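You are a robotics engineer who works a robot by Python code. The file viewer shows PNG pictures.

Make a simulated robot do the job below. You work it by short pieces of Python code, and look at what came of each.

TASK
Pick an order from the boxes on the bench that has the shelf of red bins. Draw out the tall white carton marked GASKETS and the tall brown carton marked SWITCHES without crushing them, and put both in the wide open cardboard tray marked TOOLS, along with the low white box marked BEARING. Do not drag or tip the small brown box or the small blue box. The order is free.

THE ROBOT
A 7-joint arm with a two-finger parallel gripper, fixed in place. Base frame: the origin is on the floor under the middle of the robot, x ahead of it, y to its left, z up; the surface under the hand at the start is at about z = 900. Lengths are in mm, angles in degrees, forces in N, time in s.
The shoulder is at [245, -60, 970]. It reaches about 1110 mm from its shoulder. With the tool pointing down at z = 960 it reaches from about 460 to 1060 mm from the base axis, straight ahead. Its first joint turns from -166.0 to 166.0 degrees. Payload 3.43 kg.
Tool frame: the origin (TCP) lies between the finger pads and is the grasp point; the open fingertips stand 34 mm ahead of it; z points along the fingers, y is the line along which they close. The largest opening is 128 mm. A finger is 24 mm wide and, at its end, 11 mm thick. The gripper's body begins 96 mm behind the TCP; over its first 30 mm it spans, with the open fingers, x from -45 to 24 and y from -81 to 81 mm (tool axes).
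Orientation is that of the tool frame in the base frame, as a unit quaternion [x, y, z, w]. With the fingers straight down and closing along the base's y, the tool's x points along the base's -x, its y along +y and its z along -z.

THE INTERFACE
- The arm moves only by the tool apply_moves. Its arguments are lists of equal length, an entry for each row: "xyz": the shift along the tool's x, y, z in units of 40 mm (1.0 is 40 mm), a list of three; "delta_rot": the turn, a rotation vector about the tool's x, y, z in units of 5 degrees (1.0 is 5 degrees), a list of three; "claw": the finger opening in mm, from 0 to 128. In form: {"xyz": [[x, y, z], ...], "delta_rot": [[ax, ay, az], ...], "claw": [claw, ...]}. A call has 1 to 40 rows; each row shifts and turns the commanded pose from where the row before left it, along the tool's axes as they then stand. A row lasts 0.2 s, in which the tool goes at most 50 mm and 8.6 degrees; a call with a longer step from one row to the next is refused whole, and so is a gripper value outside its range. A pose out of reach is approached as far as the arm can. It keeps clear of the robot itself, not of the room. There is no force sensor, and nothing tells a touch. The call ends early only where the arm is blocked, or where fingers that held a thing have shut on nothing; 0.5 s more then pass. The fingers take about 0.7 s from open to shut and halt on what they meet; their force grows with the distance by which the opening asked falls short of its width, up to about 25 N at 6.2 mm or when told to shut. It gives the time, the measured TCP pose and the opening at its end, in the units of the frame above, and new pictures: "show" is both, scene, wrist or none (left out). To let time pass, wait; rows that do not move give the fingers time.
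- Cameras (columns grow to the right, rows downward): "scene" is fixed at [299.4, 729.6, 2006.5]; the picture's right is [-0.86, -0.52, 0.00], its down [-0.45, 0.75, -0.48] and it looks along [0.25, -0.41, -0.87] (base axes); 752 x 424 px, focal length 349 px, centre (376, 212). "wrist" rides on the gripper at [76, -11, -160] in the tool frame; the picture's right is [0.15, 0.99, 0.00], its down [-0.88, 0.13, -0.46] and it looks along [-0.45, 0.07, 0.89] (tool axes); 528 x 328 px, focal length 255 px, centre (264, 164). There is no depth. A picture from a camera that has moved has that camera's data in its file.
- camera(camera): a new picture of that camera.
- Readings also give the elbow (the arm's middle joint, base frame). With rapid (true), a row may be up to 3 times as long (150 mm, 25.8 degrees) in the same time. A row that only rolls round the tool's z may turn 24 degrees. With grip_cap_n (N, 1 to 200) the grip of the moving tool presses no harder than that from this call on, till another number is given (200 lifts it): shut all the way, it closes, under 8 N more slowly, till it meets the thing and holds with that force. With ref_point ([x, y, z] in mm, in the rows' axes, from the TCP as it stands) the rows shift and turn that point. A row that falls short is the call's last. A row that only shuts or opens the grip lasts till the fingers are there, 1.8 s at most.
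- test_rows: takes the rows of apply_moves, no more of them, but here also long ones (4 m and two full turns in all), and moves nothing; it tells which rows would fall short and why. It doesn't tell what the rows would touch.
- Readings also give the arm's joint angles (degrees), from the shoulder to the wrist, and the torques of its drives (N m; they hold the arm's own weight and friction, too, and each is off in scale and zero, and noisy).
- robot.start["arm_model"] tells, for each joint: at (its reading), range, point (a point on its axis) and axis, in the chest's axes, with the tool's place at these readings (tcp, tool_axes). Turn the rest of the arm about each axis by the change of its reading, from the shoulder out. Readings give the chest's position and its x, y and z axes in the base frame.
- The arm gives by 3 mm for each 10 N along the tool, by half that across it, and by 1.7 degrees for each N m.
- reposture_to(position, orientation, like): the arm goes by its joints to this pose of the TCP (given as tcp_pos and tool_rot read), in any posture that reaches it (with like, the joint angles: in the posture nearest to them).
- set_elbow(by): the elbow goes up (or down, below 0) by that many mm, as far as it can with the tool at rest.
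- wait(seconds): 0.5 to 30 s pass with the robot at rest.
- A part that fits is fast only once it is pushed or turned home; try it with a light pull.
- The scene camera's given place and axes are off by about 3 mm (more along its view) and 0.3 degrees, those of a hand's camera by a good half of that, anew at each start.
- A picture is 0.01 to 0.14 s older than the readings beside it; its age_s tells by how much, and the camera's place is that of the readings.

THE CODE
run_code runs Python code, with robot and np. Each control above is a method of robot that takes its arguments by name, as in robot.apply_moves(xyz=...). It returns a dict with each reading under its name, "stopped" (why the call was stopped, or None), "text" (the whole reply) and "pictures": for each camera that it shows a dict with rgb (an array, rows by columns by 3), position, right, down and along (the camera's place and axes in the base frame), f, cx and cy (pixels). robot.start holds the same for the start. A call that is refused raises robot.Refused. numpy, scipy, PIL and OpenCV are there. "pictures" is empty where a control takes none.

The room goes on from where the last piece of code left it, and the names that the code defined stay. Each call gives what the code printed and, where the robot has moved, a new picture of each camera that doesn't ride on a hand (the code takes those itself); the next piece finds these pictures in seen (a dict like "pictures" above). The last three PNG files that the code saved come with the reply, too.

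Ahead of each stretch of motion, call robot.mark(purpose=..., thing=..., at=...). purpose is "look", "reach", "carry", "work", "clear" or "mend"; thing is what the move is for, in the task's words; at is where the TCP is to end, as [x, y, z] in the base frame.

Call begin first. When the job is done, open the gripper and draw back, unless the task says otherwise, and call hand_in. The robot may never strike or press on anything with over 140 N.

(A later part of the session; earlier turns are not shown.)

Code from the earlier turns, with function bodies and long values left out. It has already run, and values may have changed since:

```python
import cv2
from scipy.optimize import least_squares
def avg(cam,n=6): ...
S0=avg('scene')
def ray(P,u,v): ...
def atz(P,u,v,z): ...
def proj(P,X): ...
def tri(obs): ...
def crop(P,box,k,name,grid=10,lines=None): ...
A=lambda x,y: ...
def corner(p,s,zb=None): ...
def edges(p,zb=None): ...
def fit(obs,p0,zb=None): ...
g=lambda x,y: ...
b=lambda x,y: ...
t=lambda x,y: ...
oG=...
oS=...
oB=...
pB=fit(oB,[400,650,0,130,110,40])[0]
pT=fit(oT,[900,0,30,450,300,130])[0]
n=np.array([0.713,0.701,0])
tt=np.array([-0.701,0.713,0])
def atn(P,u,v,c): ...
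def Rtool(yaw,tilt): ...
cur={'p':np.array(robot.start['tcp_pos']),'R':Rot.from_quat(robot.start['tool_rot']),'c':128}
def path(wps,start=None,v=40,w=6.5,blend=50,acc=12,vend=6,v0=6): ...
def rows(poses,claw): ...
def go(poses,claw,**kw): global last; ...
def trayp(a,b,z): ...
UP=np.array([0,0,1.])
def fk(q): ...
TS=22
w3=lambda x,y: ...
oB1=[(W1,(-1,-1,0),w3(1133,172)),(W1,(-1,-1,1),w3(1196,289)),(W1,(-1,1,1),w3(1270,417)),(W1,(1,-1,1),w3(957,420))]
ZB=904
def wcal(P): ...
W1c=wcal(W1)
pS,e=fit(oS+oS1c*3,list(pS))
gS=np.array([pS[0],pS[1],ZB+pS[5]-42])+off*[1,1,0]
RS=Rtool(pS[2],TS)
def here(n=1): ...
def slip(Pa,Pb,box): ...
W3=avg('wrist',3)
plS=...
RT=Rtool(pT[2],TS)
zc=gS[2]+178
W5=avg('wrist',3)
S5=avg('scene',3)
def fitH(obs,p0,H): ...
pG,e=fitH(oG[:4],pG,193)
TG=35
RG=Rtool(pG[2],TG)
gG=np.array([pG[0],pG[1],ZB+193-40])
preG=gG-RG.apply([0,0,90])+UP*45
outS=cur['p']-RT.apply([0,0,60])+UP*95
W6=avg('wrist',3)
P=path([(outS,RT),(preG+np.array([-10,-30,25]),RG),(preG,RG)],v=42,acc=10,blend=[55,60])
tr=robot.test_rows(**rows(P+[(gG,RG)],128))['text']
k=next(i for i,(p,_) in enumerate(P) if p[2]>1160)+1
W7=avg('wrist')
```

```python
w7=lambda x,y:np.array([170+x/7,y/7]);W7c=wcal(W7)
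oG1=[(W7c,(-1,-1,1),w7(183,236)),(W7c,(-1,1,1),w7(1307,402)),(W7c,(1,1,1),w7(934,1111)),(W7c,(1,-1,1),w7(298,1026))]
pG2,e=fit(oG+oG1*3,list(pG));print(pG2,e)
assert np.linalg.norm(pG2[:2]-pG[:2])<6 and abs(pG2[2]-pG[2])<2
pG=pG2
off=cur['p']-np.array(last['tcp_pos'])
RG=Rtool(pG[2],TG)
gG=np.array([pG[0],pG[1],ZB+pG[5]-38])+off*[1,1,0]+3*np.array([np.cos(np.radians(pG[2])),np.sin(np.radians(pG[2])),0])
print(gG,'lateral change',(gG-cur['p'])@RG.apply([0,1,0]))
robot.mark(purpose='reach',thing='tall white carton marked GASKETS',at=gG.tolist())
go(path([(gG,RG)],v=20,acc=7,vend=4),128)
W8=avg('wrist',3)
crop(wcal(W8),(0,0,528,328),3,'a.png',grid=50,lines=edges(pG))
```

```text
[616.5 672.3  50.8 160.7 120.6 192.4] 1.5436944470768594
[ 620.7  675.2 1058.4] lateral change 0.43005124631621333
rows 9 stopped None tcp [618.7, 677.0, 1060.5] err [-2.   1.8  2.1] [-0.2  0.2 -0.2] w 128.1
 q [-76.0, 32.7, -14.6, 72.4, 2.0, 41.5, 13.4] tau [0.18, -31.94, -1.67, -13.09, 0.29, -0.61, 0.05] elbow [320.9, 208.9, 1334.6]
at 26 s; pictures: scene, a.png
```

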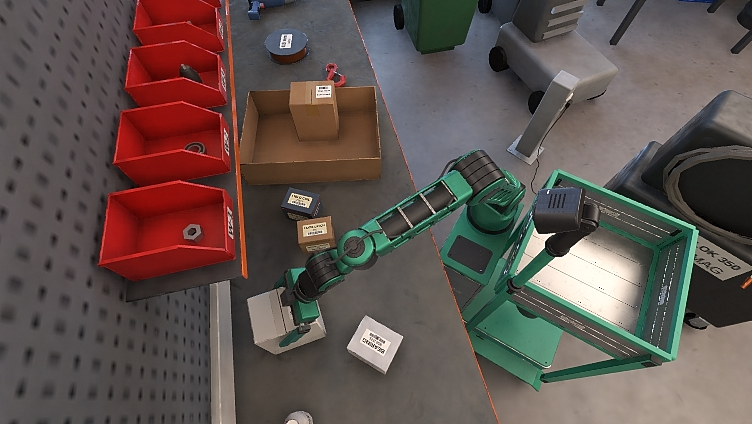

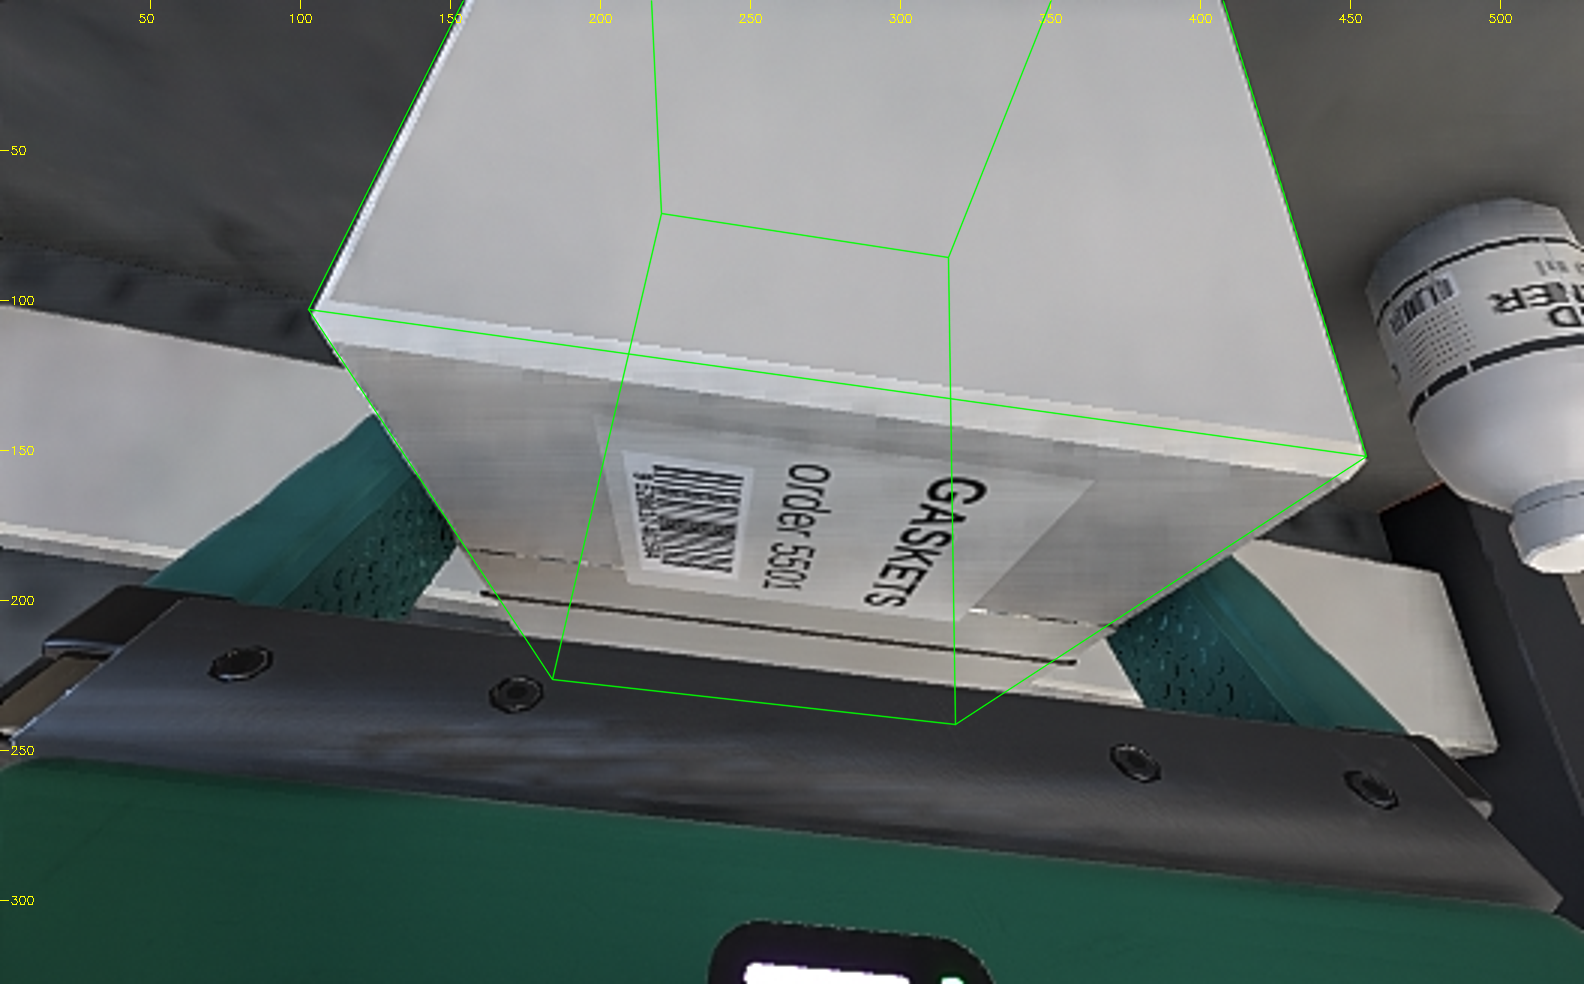

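```python
go(here(),0,grip_cap_n=10)
zG=last['tcp_pos'][2]
W9=avg('wrist',3)
crop(W9,(0,0,528,328),2,'a.png',grid=50)
if last['gripper_width']>110:
    plG=trayp(55,82,gG[2]+3)
    robot.mark(purpose='carry',thing='tall white carton marked GASKETS',at=plG.tolist())
    go(path([(gG+UP*35-n*4,RG)],v=14,acc=6,v0=4,vend=8),0)
    W10=avg('wrist',3);print(slip(W9,W10,(195,135,370,210)))
    crop(W10,(0,0,528,328),2,'b.png',grid=50)
    print(plG,plG@n)
```

```text
rows 1 stopped None tcp [618.7, 676.8, 1060.9] err [-2.   1.6  2.5] [ 0.1 -0.   0.1] w 118.8
 q [-76.1, 32.6, -14.6, 72.7, 2.1, 41.1, 13.4] tau [-0.36, -32.64, -2.35, -13.69, 0.65, -1.07, 0.01] elbow [323.6, 206.6, 1334.2]
rows 4 stopped None tcp [616.9, 671.8, 1095.3] err [-1.  -0.6  1.9] [ 0.1  0.  -0.1] w 118.8
 q [-76.2, 31.4, -14.7, 69.7, 2.3, 45.2, 12.9] tau [-0.5, -36.61, -2.18, -15.89, 0.56, -1.45, 0.0] elbow [319.8, 201.9, 1341.1]
(0, 0, 0.95)
[ 978.1  168.6 1061.4] 815.579602947154
at 28 s; pictures: scene, a.png, b.png
```

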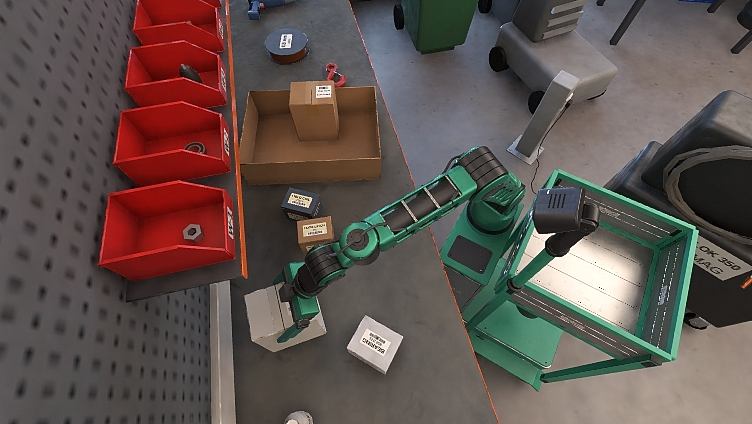

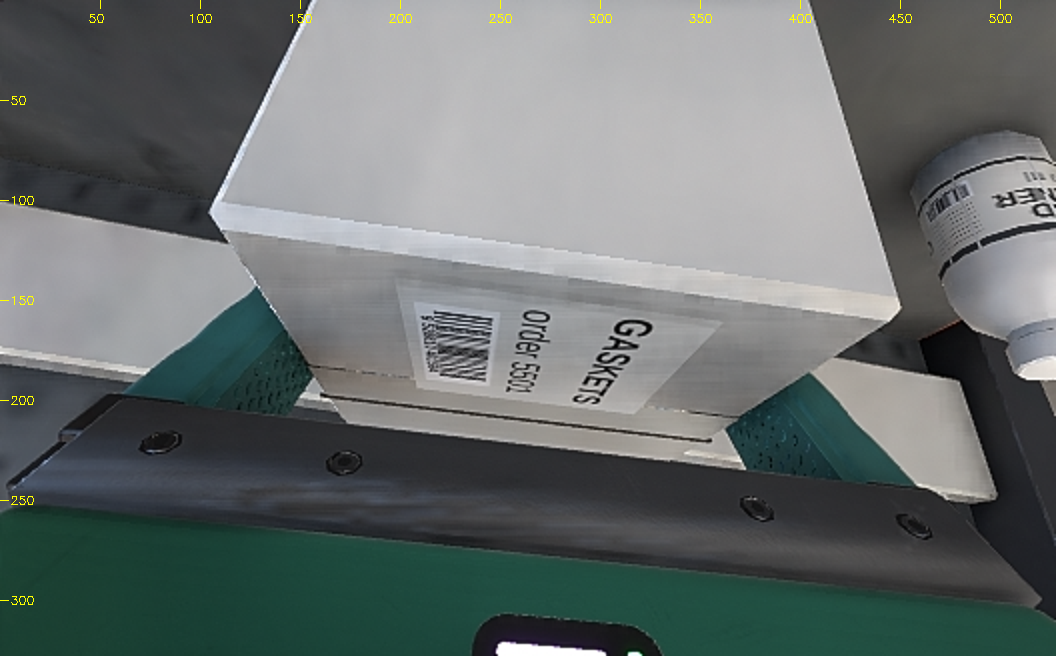

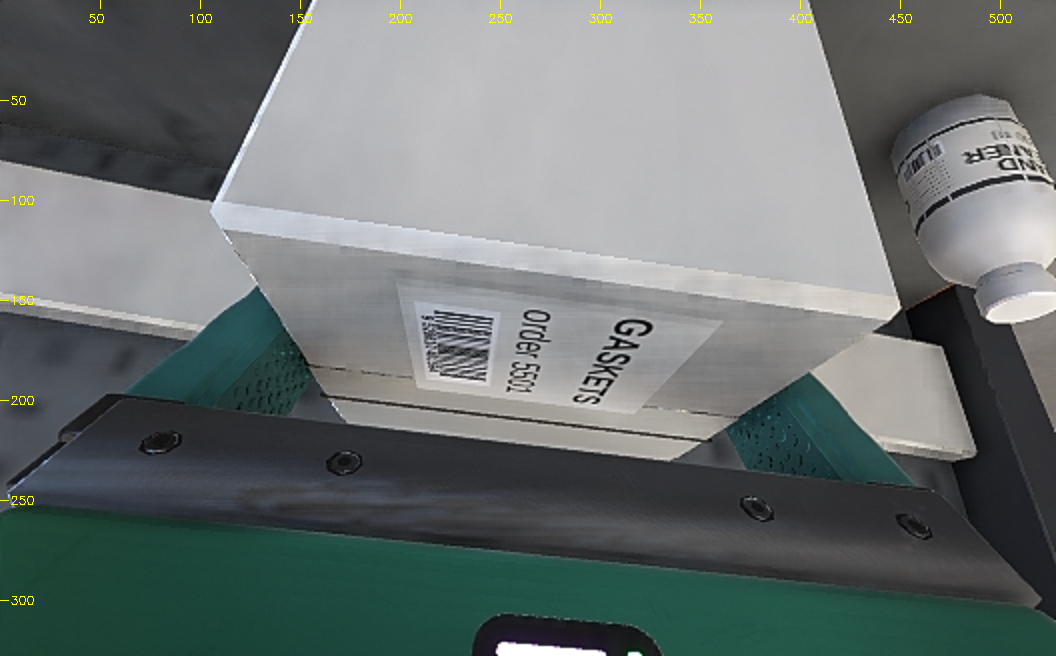

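```python
RT2=Rtool(pT[2],TG);zc=gG[2]+175
a=gG-n*90-tt*10;a[2]=zc
P=path([(a,RG),(np.r_[plG[:2],zc],RT2),(plG,RT2)],v=40,acc=8,v0=8,vend=3,blend=[85,55])
tr=robot.test_rows(**rows(P,0))['text'];print(len(P),tr)
assert tr.startswith('every')
go(P,0);print('dz',last['tcp_pos'][2]-zG)
W11=avg('wrist',3);S11=avg('scene',3);print(slip(W9,W11,(195,135,370,210)))
crop(W11,(0,0,528,328),2,'a.png',grid=50)
crop(S11,(220,60,440,260),5,'b.png',grid=20)
```

```text
27 every row is in reach
rows 27 stopped None tcp [976.4, 168.3, 1064.7] err [-1.7 -0.3  3.3] [ 0.2 -0.3 -0.1] w 118.7
 q [-27.9, 25.4, -26.2, 84.2, -31.8, 33.7, 0.0] tau [1.51, -26.84, -2.28, -11.44, 0.22, -0.74, 0.09] elbow [454.0, 29.8, 1365.0]
dz 3.7999999999999545
(0, 0, 0.79)
at 34 s; pictures: scene, a.png, b.png
```

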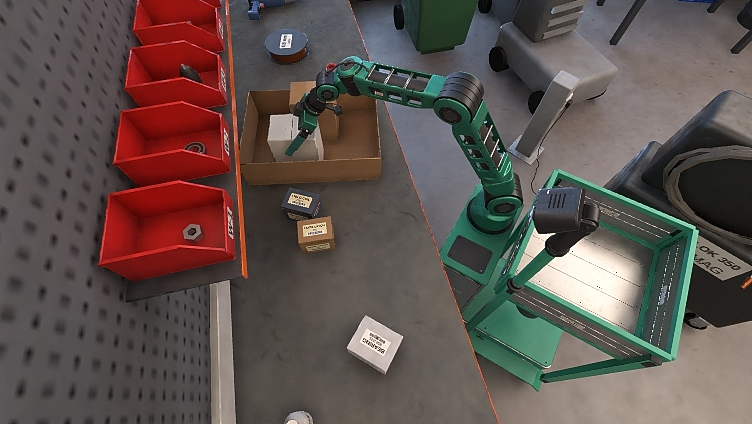

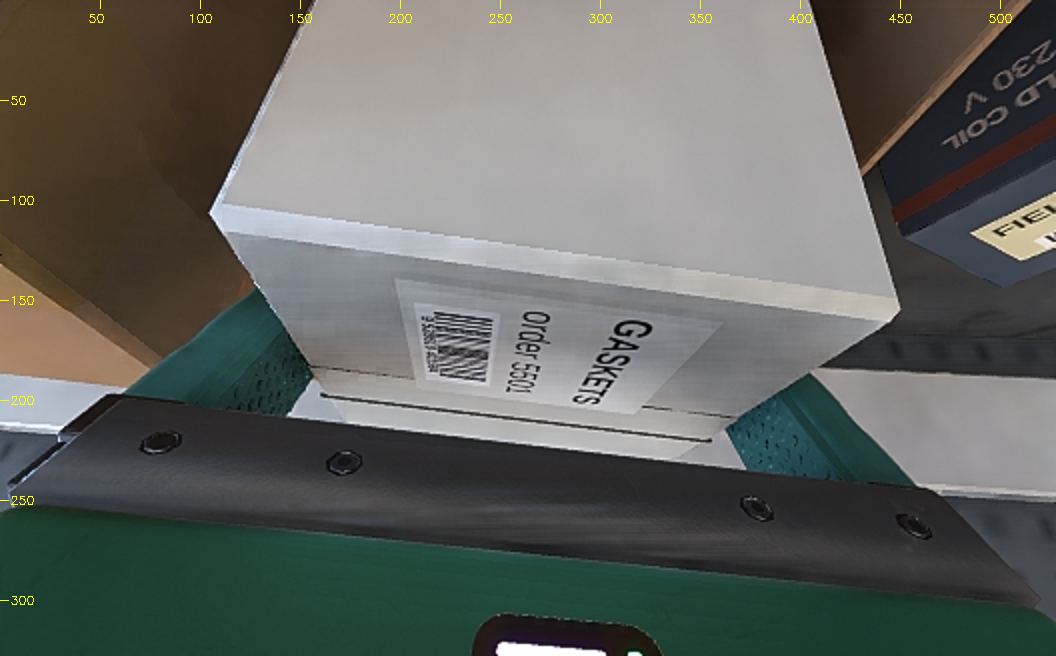

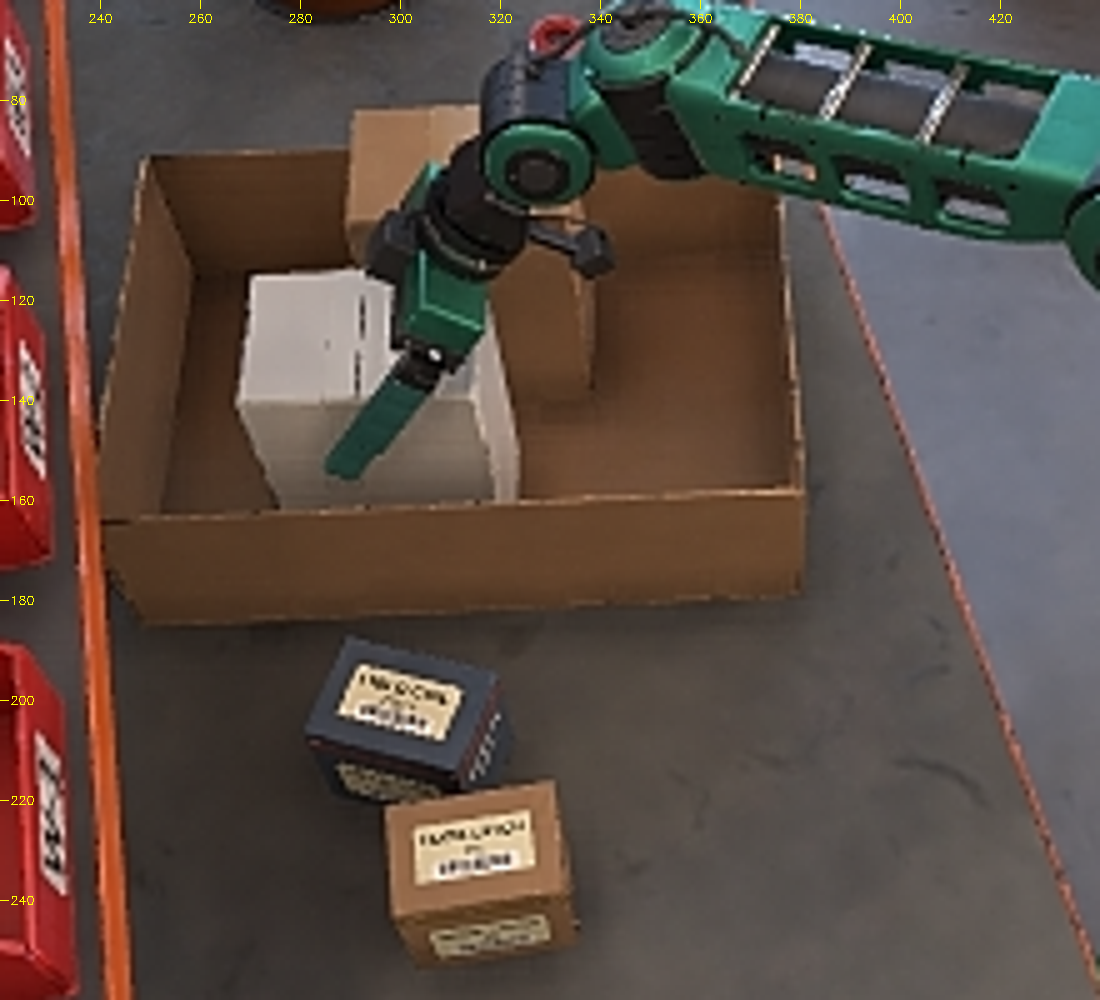

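```python
oB1c=[(W1c,s,uv) for P_,s,uv in oB1]
pB,e=fit(oB[:4]+oB1c,list(pB));print(pB,e)
RB=Rtool(pB[2],0);gB=np.array([pB[0],pB[1],ZB+pB[5]-40]);preB=gB+UP*125
RT3=Rtool(pT[2],0);plB=trayp(-138,70,gB[2]+3)
outG=cur['p']-RT2.apply([0,0,75])+UP*75
P=path([(outG,RT2),(preB+np.array([10,-8,70]),RB),(preB,RB)],v=42,acc=10,blend=[50,70])
tr=robot.test_rows(**rows(P+[(gB,RB),(gB+UP*178,RB),(plB+UP*175,RT3),(plB,RT3),(plB+UP*230,RT3)],128))['text'];print(len(P),tr)
assert tr.startswith('every')
k=next(i for i,(p,_) in enumerate(P) if p[2]>1160)+1
robot.mark(purpose='clear',thing='tall white carton marked GASKETS',at=P[k-1][0].tolist())
go(here(),128)
assert last['gripper_width']>126
go(P[:k],128)
robot.mark(purpose='reach',thing='low white box marked BEARING',at=gB.tolist())
go(P[k:],128)
W12=avg('wrist');S12=avg('scene')
crop(wcal(W12),(0,0,528,328),3,'a.png',grid=50,lines=edges(pB))
crop(S12,(220,60,440,260),5,'b.png',grid=20,lines=edges(pT))
```

```text
[376.7 601.6   1.7 121.8  99.8 105.2] 1.2885359893754753
26 every row is in reach
rows 1 stopped None tcp [975.5, 169.3, 1061.6] err [-2.6  0.7  0.2] [ 0.2 -0.1 -0.1] w 128.2
 q [-27.9, 25.5, -26.1, 84.4, -31.8, 33.5, 0.0] tau [0.32, -28.44, -1.89, -12.47, 0.02, -0.74, 0.07] elbow [456.2, 33.1, 1364.5]
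rows 5 stopped None tcp [940.9, 152.3, 1178.4] err [-2.8  0.7  2. ] [0.1 0.1 0. ] w 128.2
 q [-24.5, 18.8, -23.1, 76.8, -36.1, 47.1, 5.5] tau [0.88, -24.55, -0.79, -12.8, 0.05, -0.81, 0.09] elbow [417.5, 0.8, 1386.5]
rows 21 stopped None tcp [375.9, 601.5, 1095.4] err [-0.8 -0.1  1.2] [ 0.  -0.1  0.4] w 128.2
 q [-82.7, 31.4, 2.4, 62.2, 28.7, 85.6, 54.1] tau [0.35, -31.63, 0.48, -12.09, 0.04, -0.04, 0.0] elbow [278.5, 211.1, 1335.8]
at 42 s; pictures: scene, a.png, b.png
```

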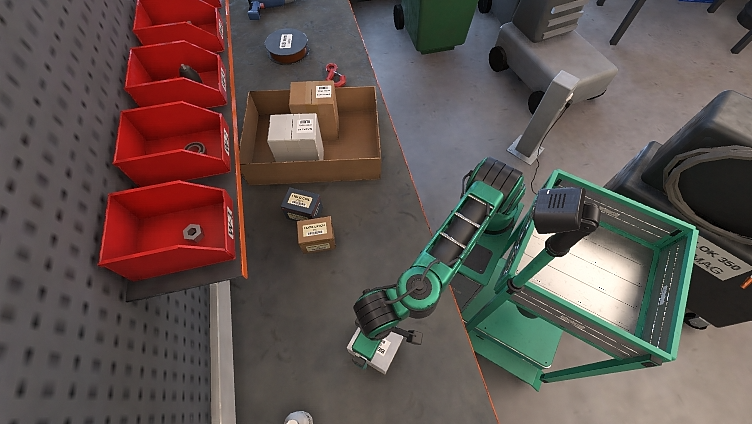

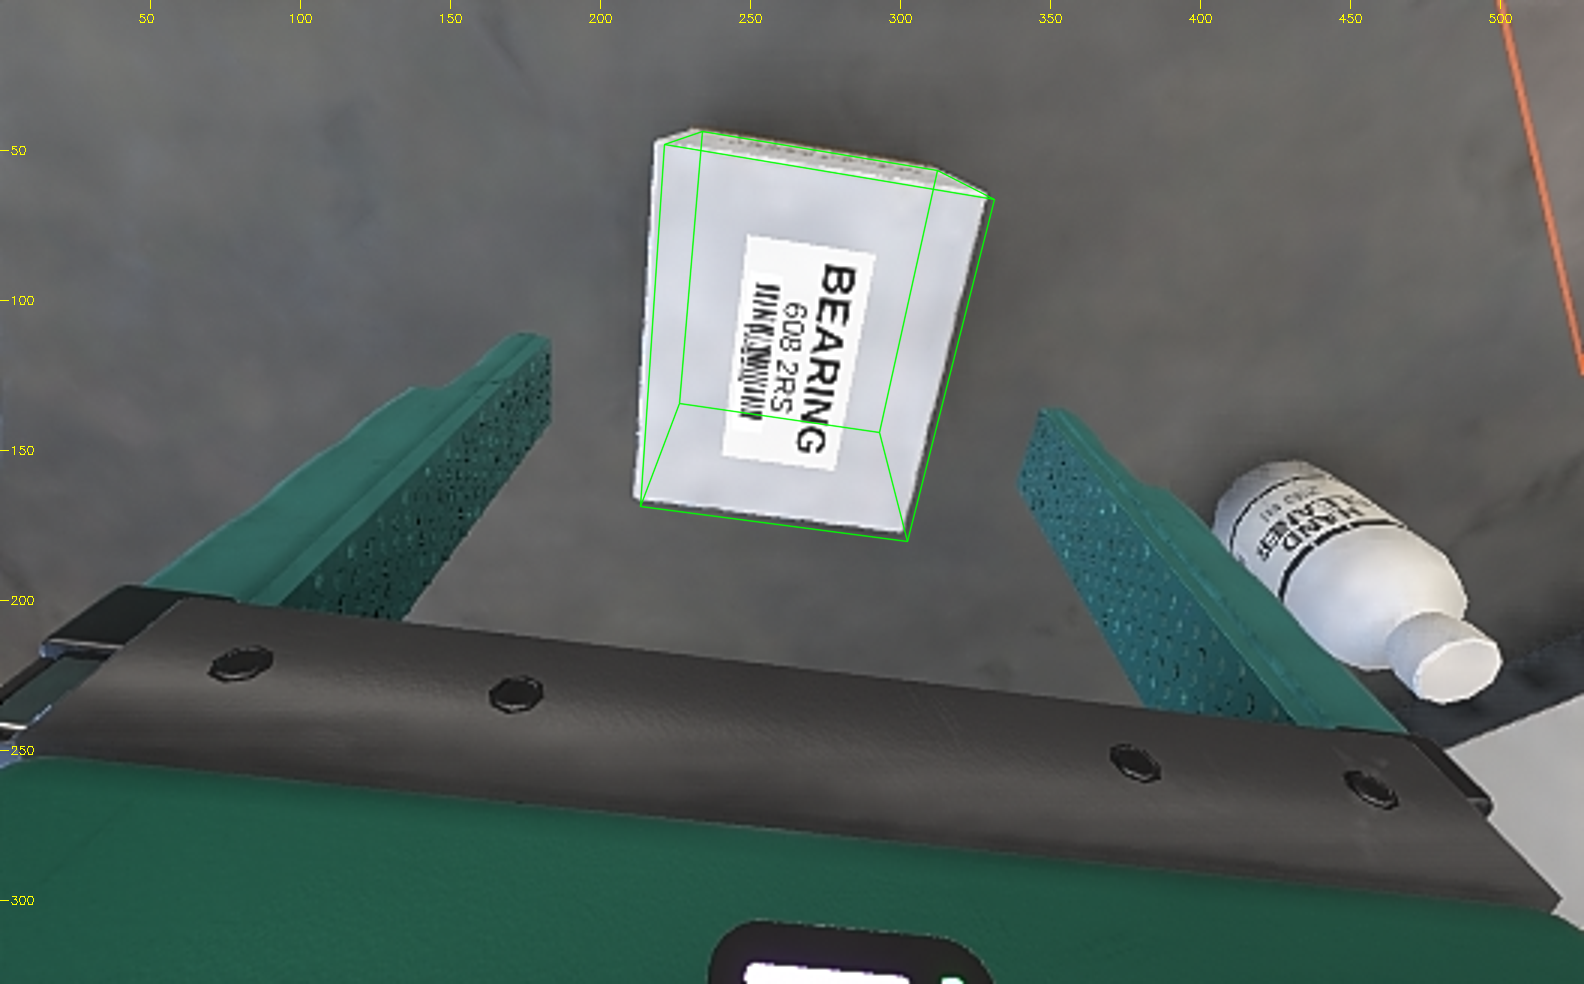

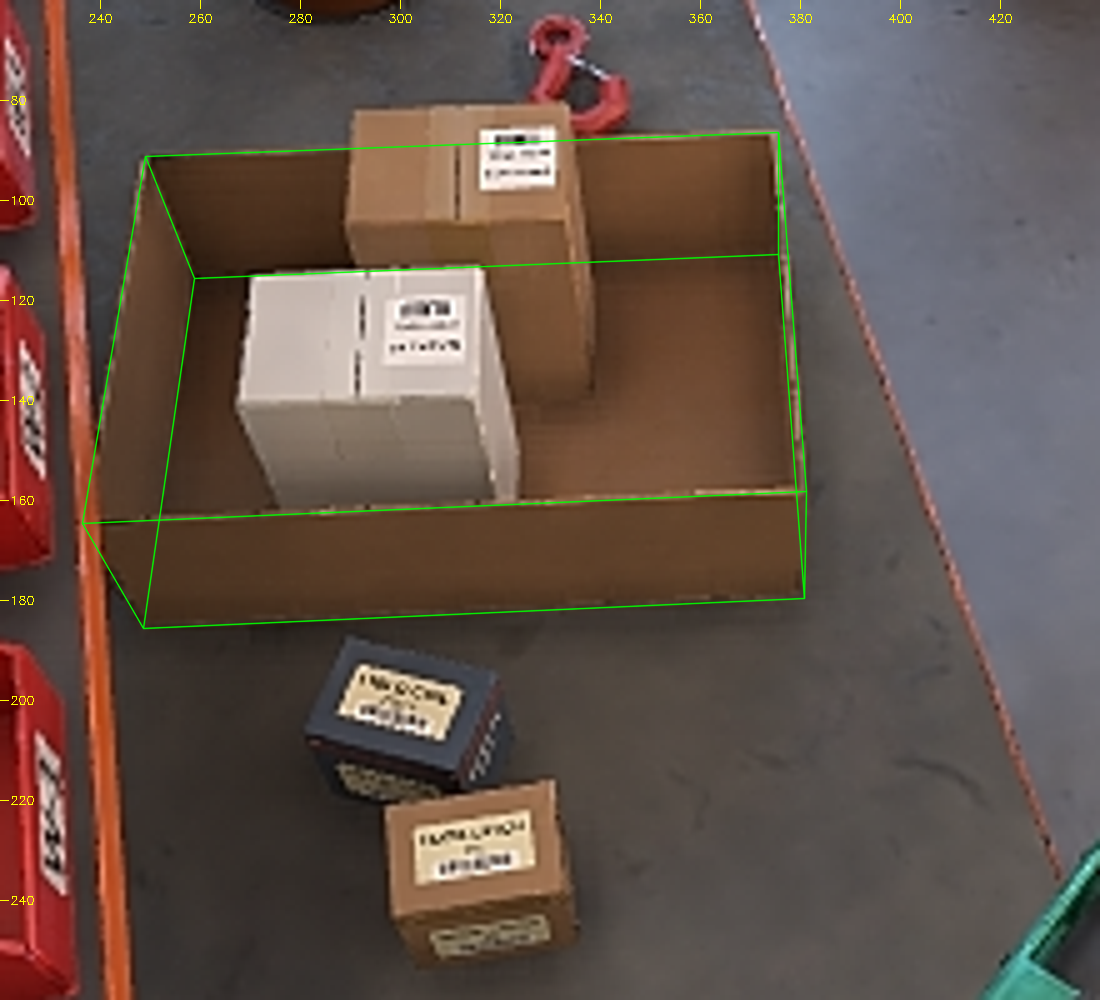

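```python
Wc=wcal(W12)
oB2=[(Wc,(-1,-1,1),w3(655,141)),(Wc,(-1,1,1),w3(989,194)),(Wc,(1,1,1),w3(901,532)),(Wc,(1,-1,1),w3(633,497))]
pB2,e=fit(oB[:4]+oB1c+oB2*3,list(pB));print(pB2,e)
assert np.linalg.norm(pB2[:2]-pB[:2])<6
pB=pB2;RB=Rtool(pB[2],0);gB=np.array([pB[0]+0.8,pB[1],ZB+pB[5]-40])
robot.mark(purpose='reach',thing='low white box marked BEARING',at=gB.tolist())
go(path([(gB,RB)],v=26,acc=9,vend=4),128)
go(here(),0,grip_cap_n=10)
zB=last['tcp_pos'][2]
W13=avg('wrist',3)
crop(W13,(0,0,528,328),2,'a.png',grid=50)
if last['gripper_width']>90:
    plB=trayp(-138,70,gB[2]+3)
    robot.mark(purpose='carry',thing='low white box marked BEARING',at=plB.tolist())
    go(path([(gB+UP*35,RB)],v=14,acc=6,v0=4,vend=8),0)
    W14=avg('wrist',3);print(slip(W13,W14,(195,120,350,205)))
    crop(W14,(0,0,528,328),2,'b.png',grid=50)
```

```text
[374.7 599.3   1.7 119.1  99.7 106.2] 2.004107067726693
rows 8 stopped None tcp [374.2, 599.9, 971.8] err [-1.3  0.6  1.6] [ 0.  -0.1  0.4] w 128.2
 q [-72.7, 33.6, 18.0, 77.4, 29.1, 67.5, 58.6] tau [-0.1, -30.85, 2.88, -11.36, 0.08, -0.08, 0.09] elbow [318.7, 217.0, 1328.8]
rows 1 stopped None tcp [373.7, 599.7, 971.3] err [-1.8  0.4  1.1] [ 0.1 -0.1 -0.1] w 99.1
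 q [-72.8, 33.7, 18.0, 77.2, 29.4, 67.7, 58.8] tau [-0.41, -29.94, 2.62, -11.5, -0.11, 0.29, -0.03] elbow [320.1, 217.3, 1327.2]
rows 4 stopped None tcp [372.9, 600.4, 1006.0] err [-2.6  1.1  0.8] [ 0.2  0.  -0.1] w 99.1
 q [-74.8, 32.6, 15.2, 73.8, 30.2, 72.1, 57.0] tau [-0.15, -34.58, 1.69, -13.84, 0.13, 0.05, -0.04] elbow [309.2, 212.4, 1334.9]
(0, 0, 1.0)
at 48 s; pictures: scene, a.png, b.png
```

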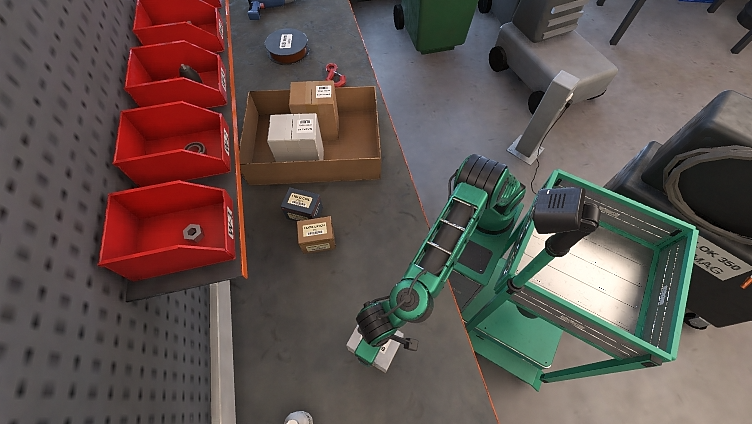

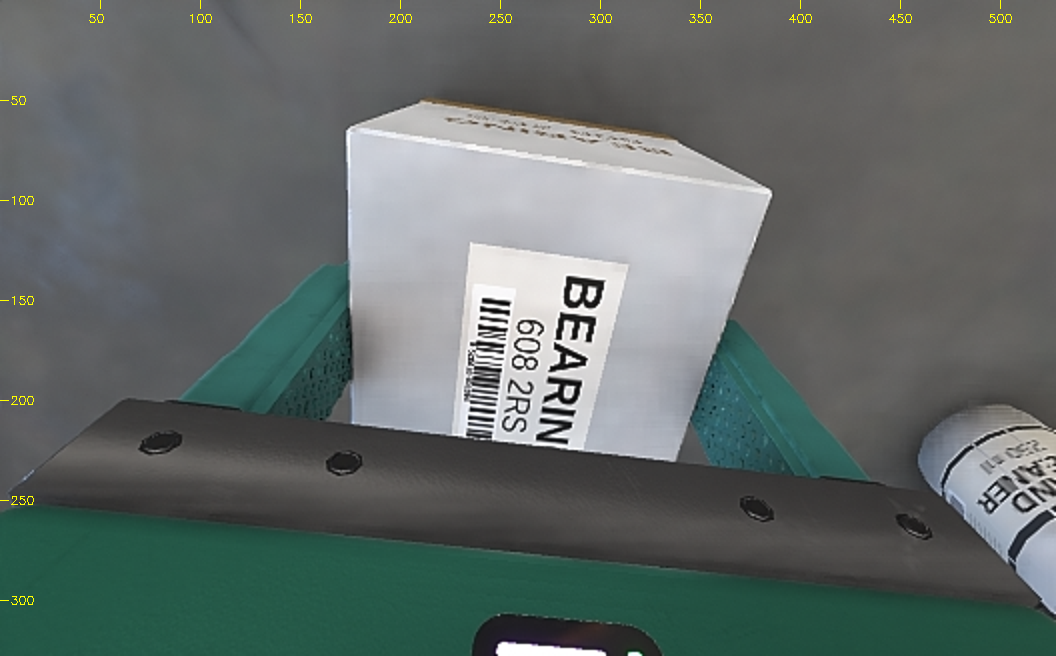

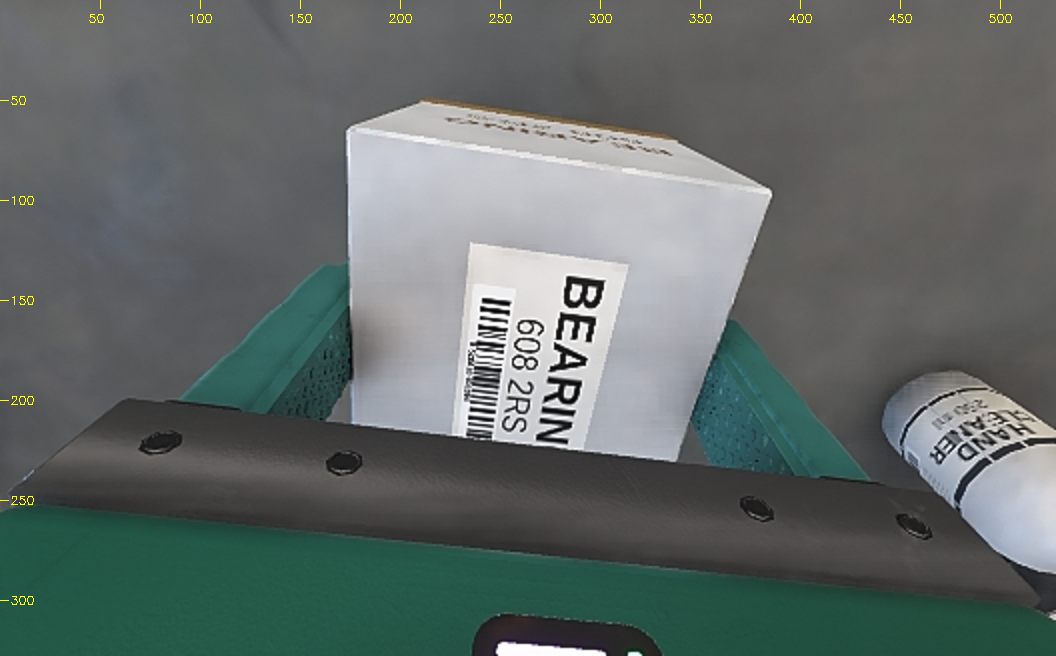

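```python
plB=trayp(-142,78,gB[2]+2.5);zc=gB[2]+175
robot.mark(purpose='carry',thing='low white box marked BEARING',at=plB.tolist())
P=path([(np.r_[gB[:2]+[20,-30],zc],Rtool(pB[2]+3,0)),(np.r_[plB[:2],zc],RT3),(plB,RT3)],v=40,acc=8,v0=8,vend=3,blend=[110,55])
tr=robot.test_rows(**rows(P,0))['text'];print(len(P),tr)
assert tr.startswith('every')
go(P,0);print('dz',last['tcp_pos'][2]-zB)
W15=avg('wrist',3);S15=avg('scene',3);print(slip(W13,W15,(195,120,350,205)))
crop(W15,(0,0,528,328),2,'a.png',grid=50)
crop(S15,(220,60,440,260),5,'b.png',grid=20)
```

```text
28 every row is in reach
rows 28 stopped None tcp [817.7, 56.7, 975.4] err [0.1 2.4 2.7] [ 0.2 -0.3 -0.1] w 99.1
 q [-24.6, 19.9, -19.0, 98.1, -13.4, 61.2, -15.7] tau [0.32, -21.41, -0.7, -10.22, 0.12, -0.09, 0.02] elbow [426.5, 6.4, 1384.0]
dz 4.100000000000023
(0, 0, 0.86)
at 54 s; pictures: scene, a.png, b.png
```

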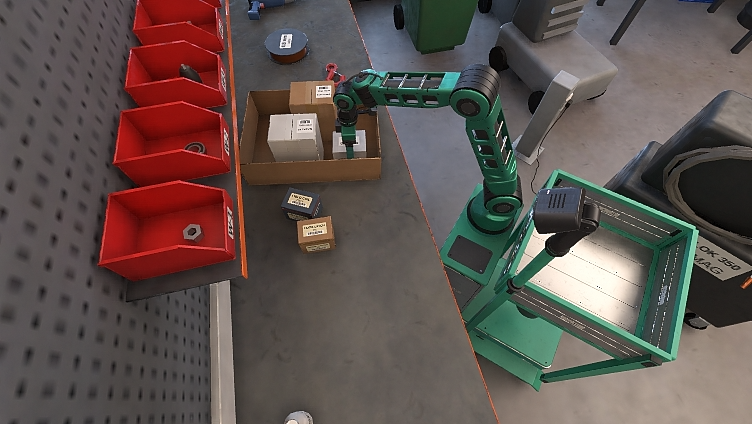

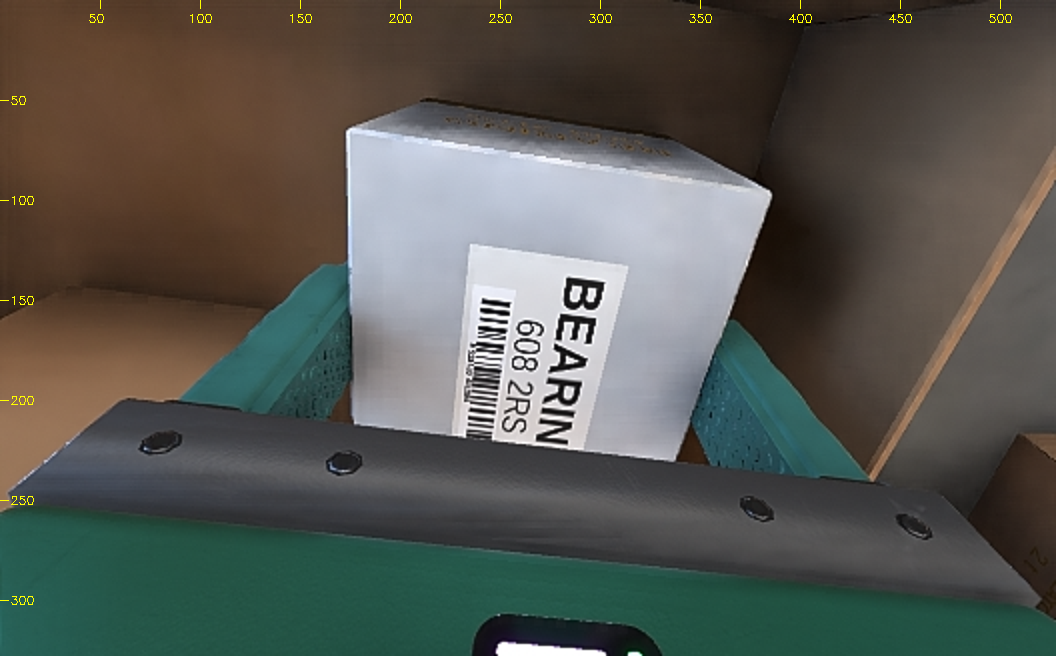

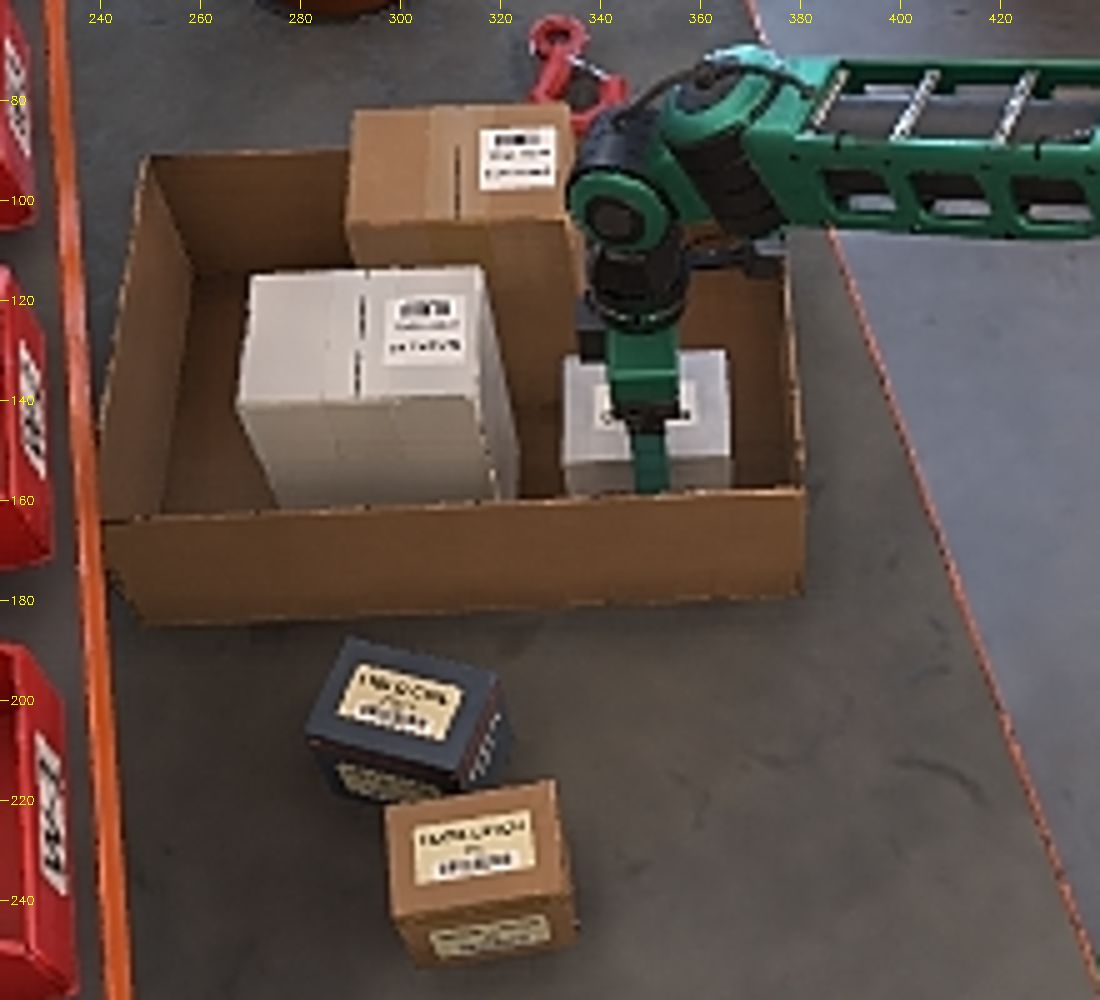

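```python
end=trayp(-300,78,1230)
P=path([(plB+UP*175,RT3),(end,RT3)],v=40,acc=10,blend=[70])
tr=robot.test_rows(**rows(P,120))['text'];assert tr.startswith('every'),tr
robot.mark(purpose='clear',thing='low white box marked BEARING',at=end.tolist())
go(here(),118)
assert last['gripper_width']>114
go(P,[118 if p[2]<1090 else 128 for p,_ in P])
W16=avg('wrist',3);S16=avg('scene')
for nm,bx in dict(blue=(280,186,324,214),brown=(296,214,338,254),tray=(244,160,385,188),bottle=(282,408,316,424),spool=(262,28,312,62)).items(): print(nm,slip(S0,S16,bx))
crop(W16,(0,0,528,328),3,'a.png',grid=0)
crop(S16,(220,60,440,260),5,'b.png',grid=0)
```

```text
rows 1 stopped None tcp [817.0, 56.1, 974.0] err [-0.6  1.8  1.3] [ 0.3 -0.2 -0.1] w 118.1
 q [-24.6, 20.1, -18.9, 98.3, -13.4, 61.0, -15.6] tau [0.44, -25.09, -1.15, -11.76, -0.04, 0.13, 0.05] elbow [427.3, 7.6, 1383.4]
rows 13 stopped None tcp [682.1, -34.7, 1228.5] err [-5.   0.  -1.5] [-0.5 -0.  -0.1] w 128.1
 q [7.7, -3.1, 11.3, 90.1, 2.7, 92.2, -33.5] tau [-2.34, -13.54, -1.5, -12.29, 1.2, 0.06, -0.44] elbow [263.7, -54.4, 1426.9]
blue (0, 0, 1.0)
brown (0, 0, 1.0)
tray (0, 0, 0.87)
bottle (0, 0, 0.98)
spool (0, 0, 1.0)
at 59 s; pictures: scene, a.png, b.png
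```

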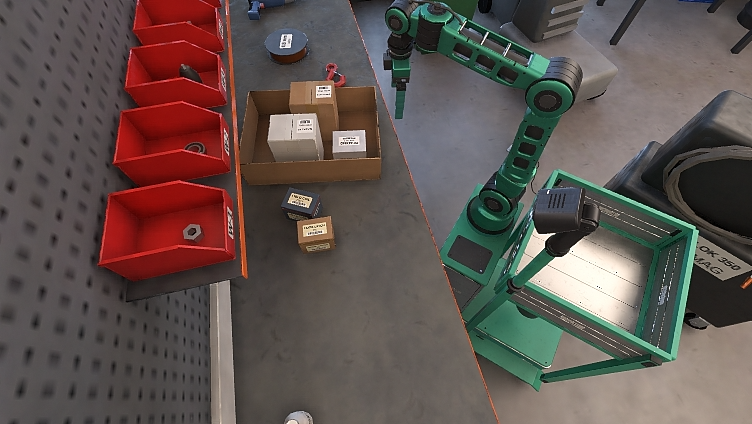

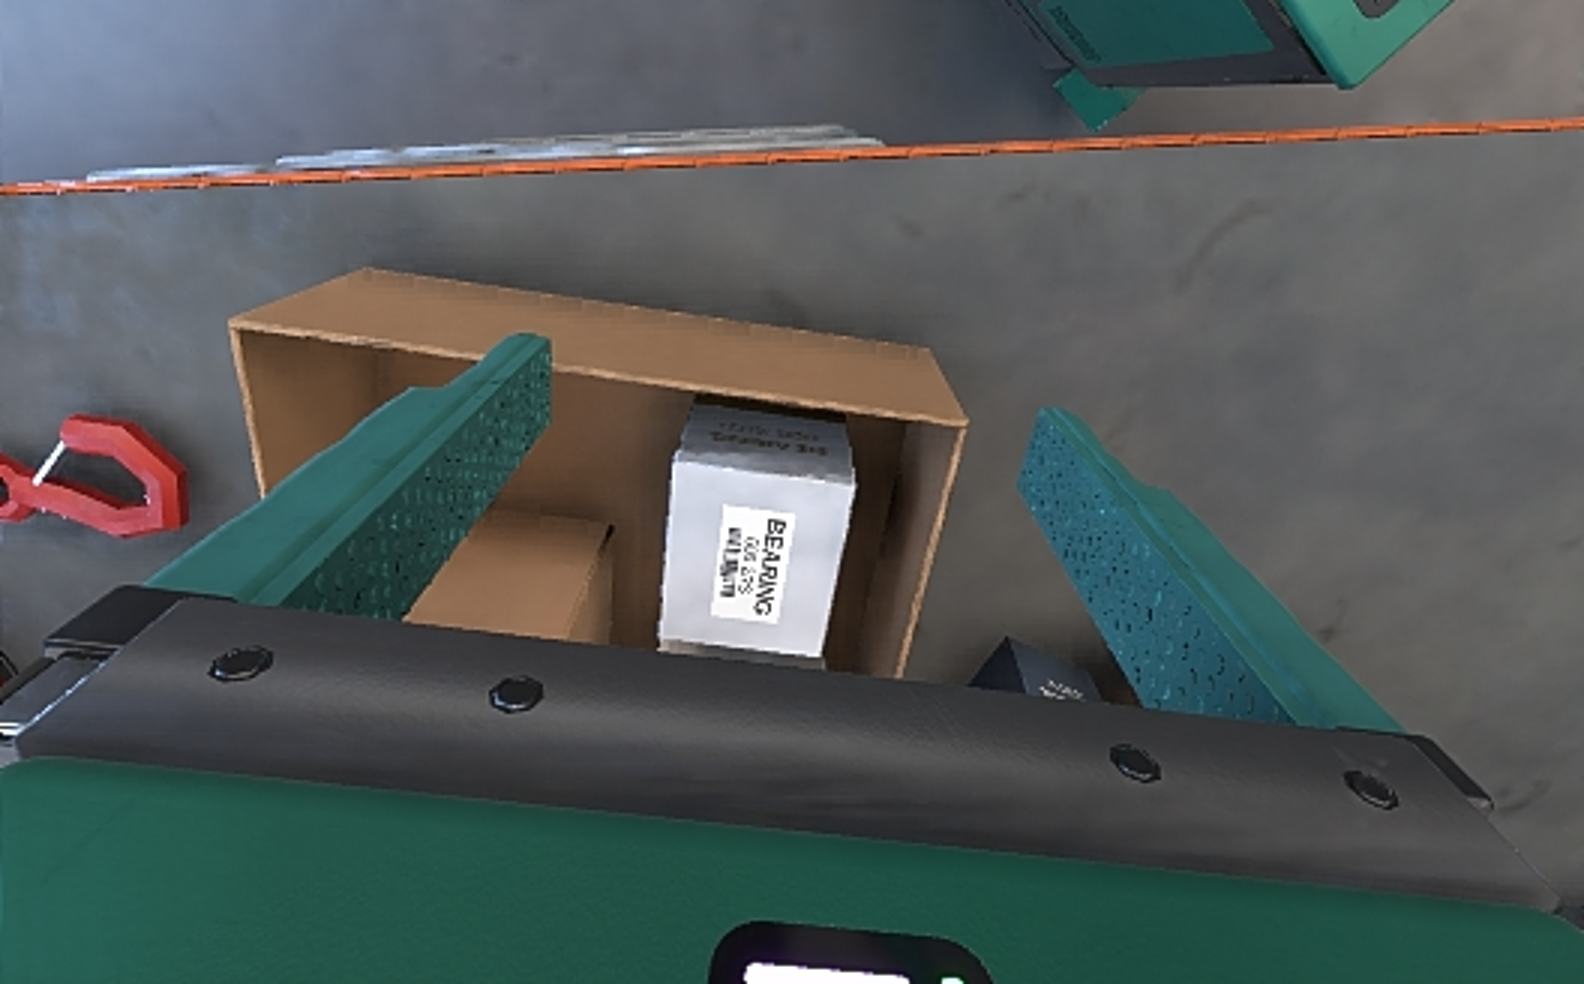

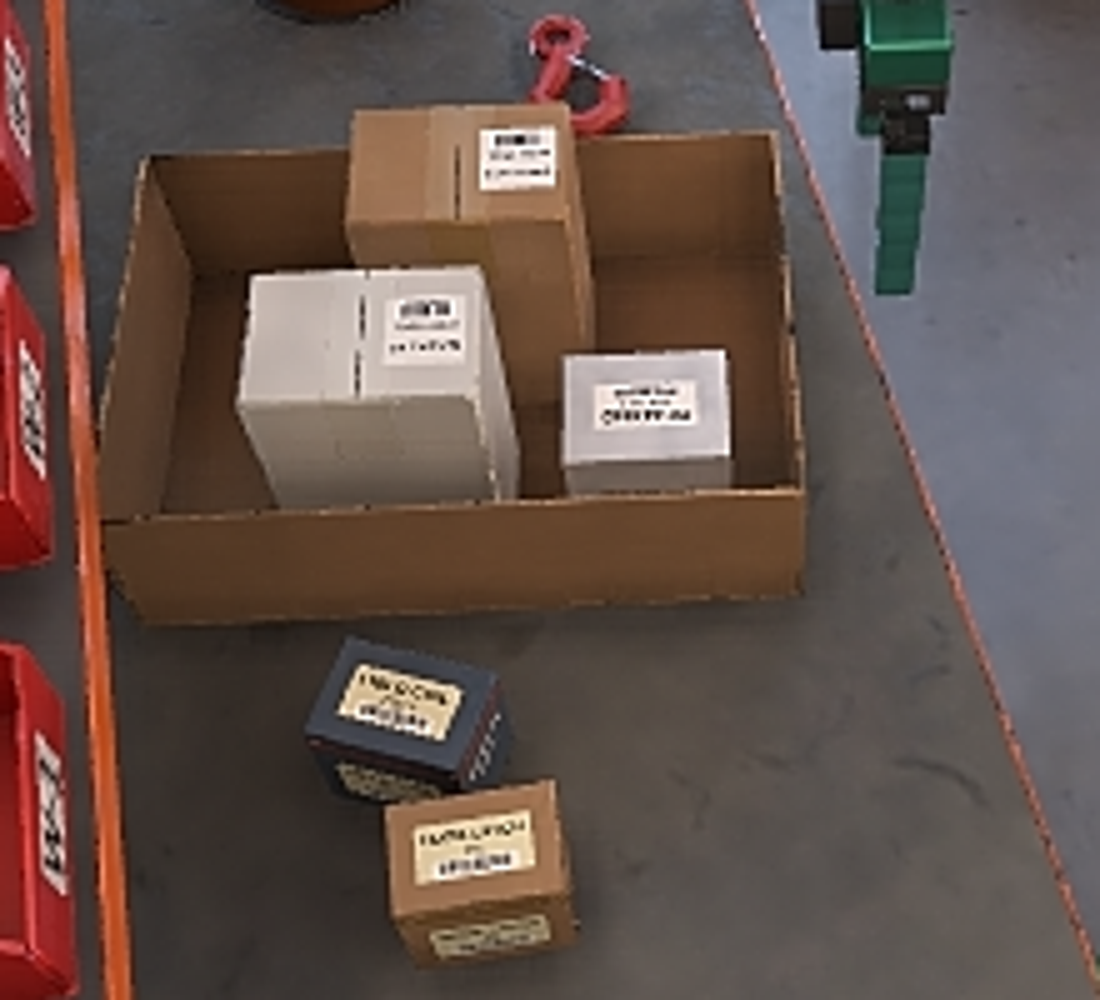

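Request:
hand_in()

```text
Handed in.
```

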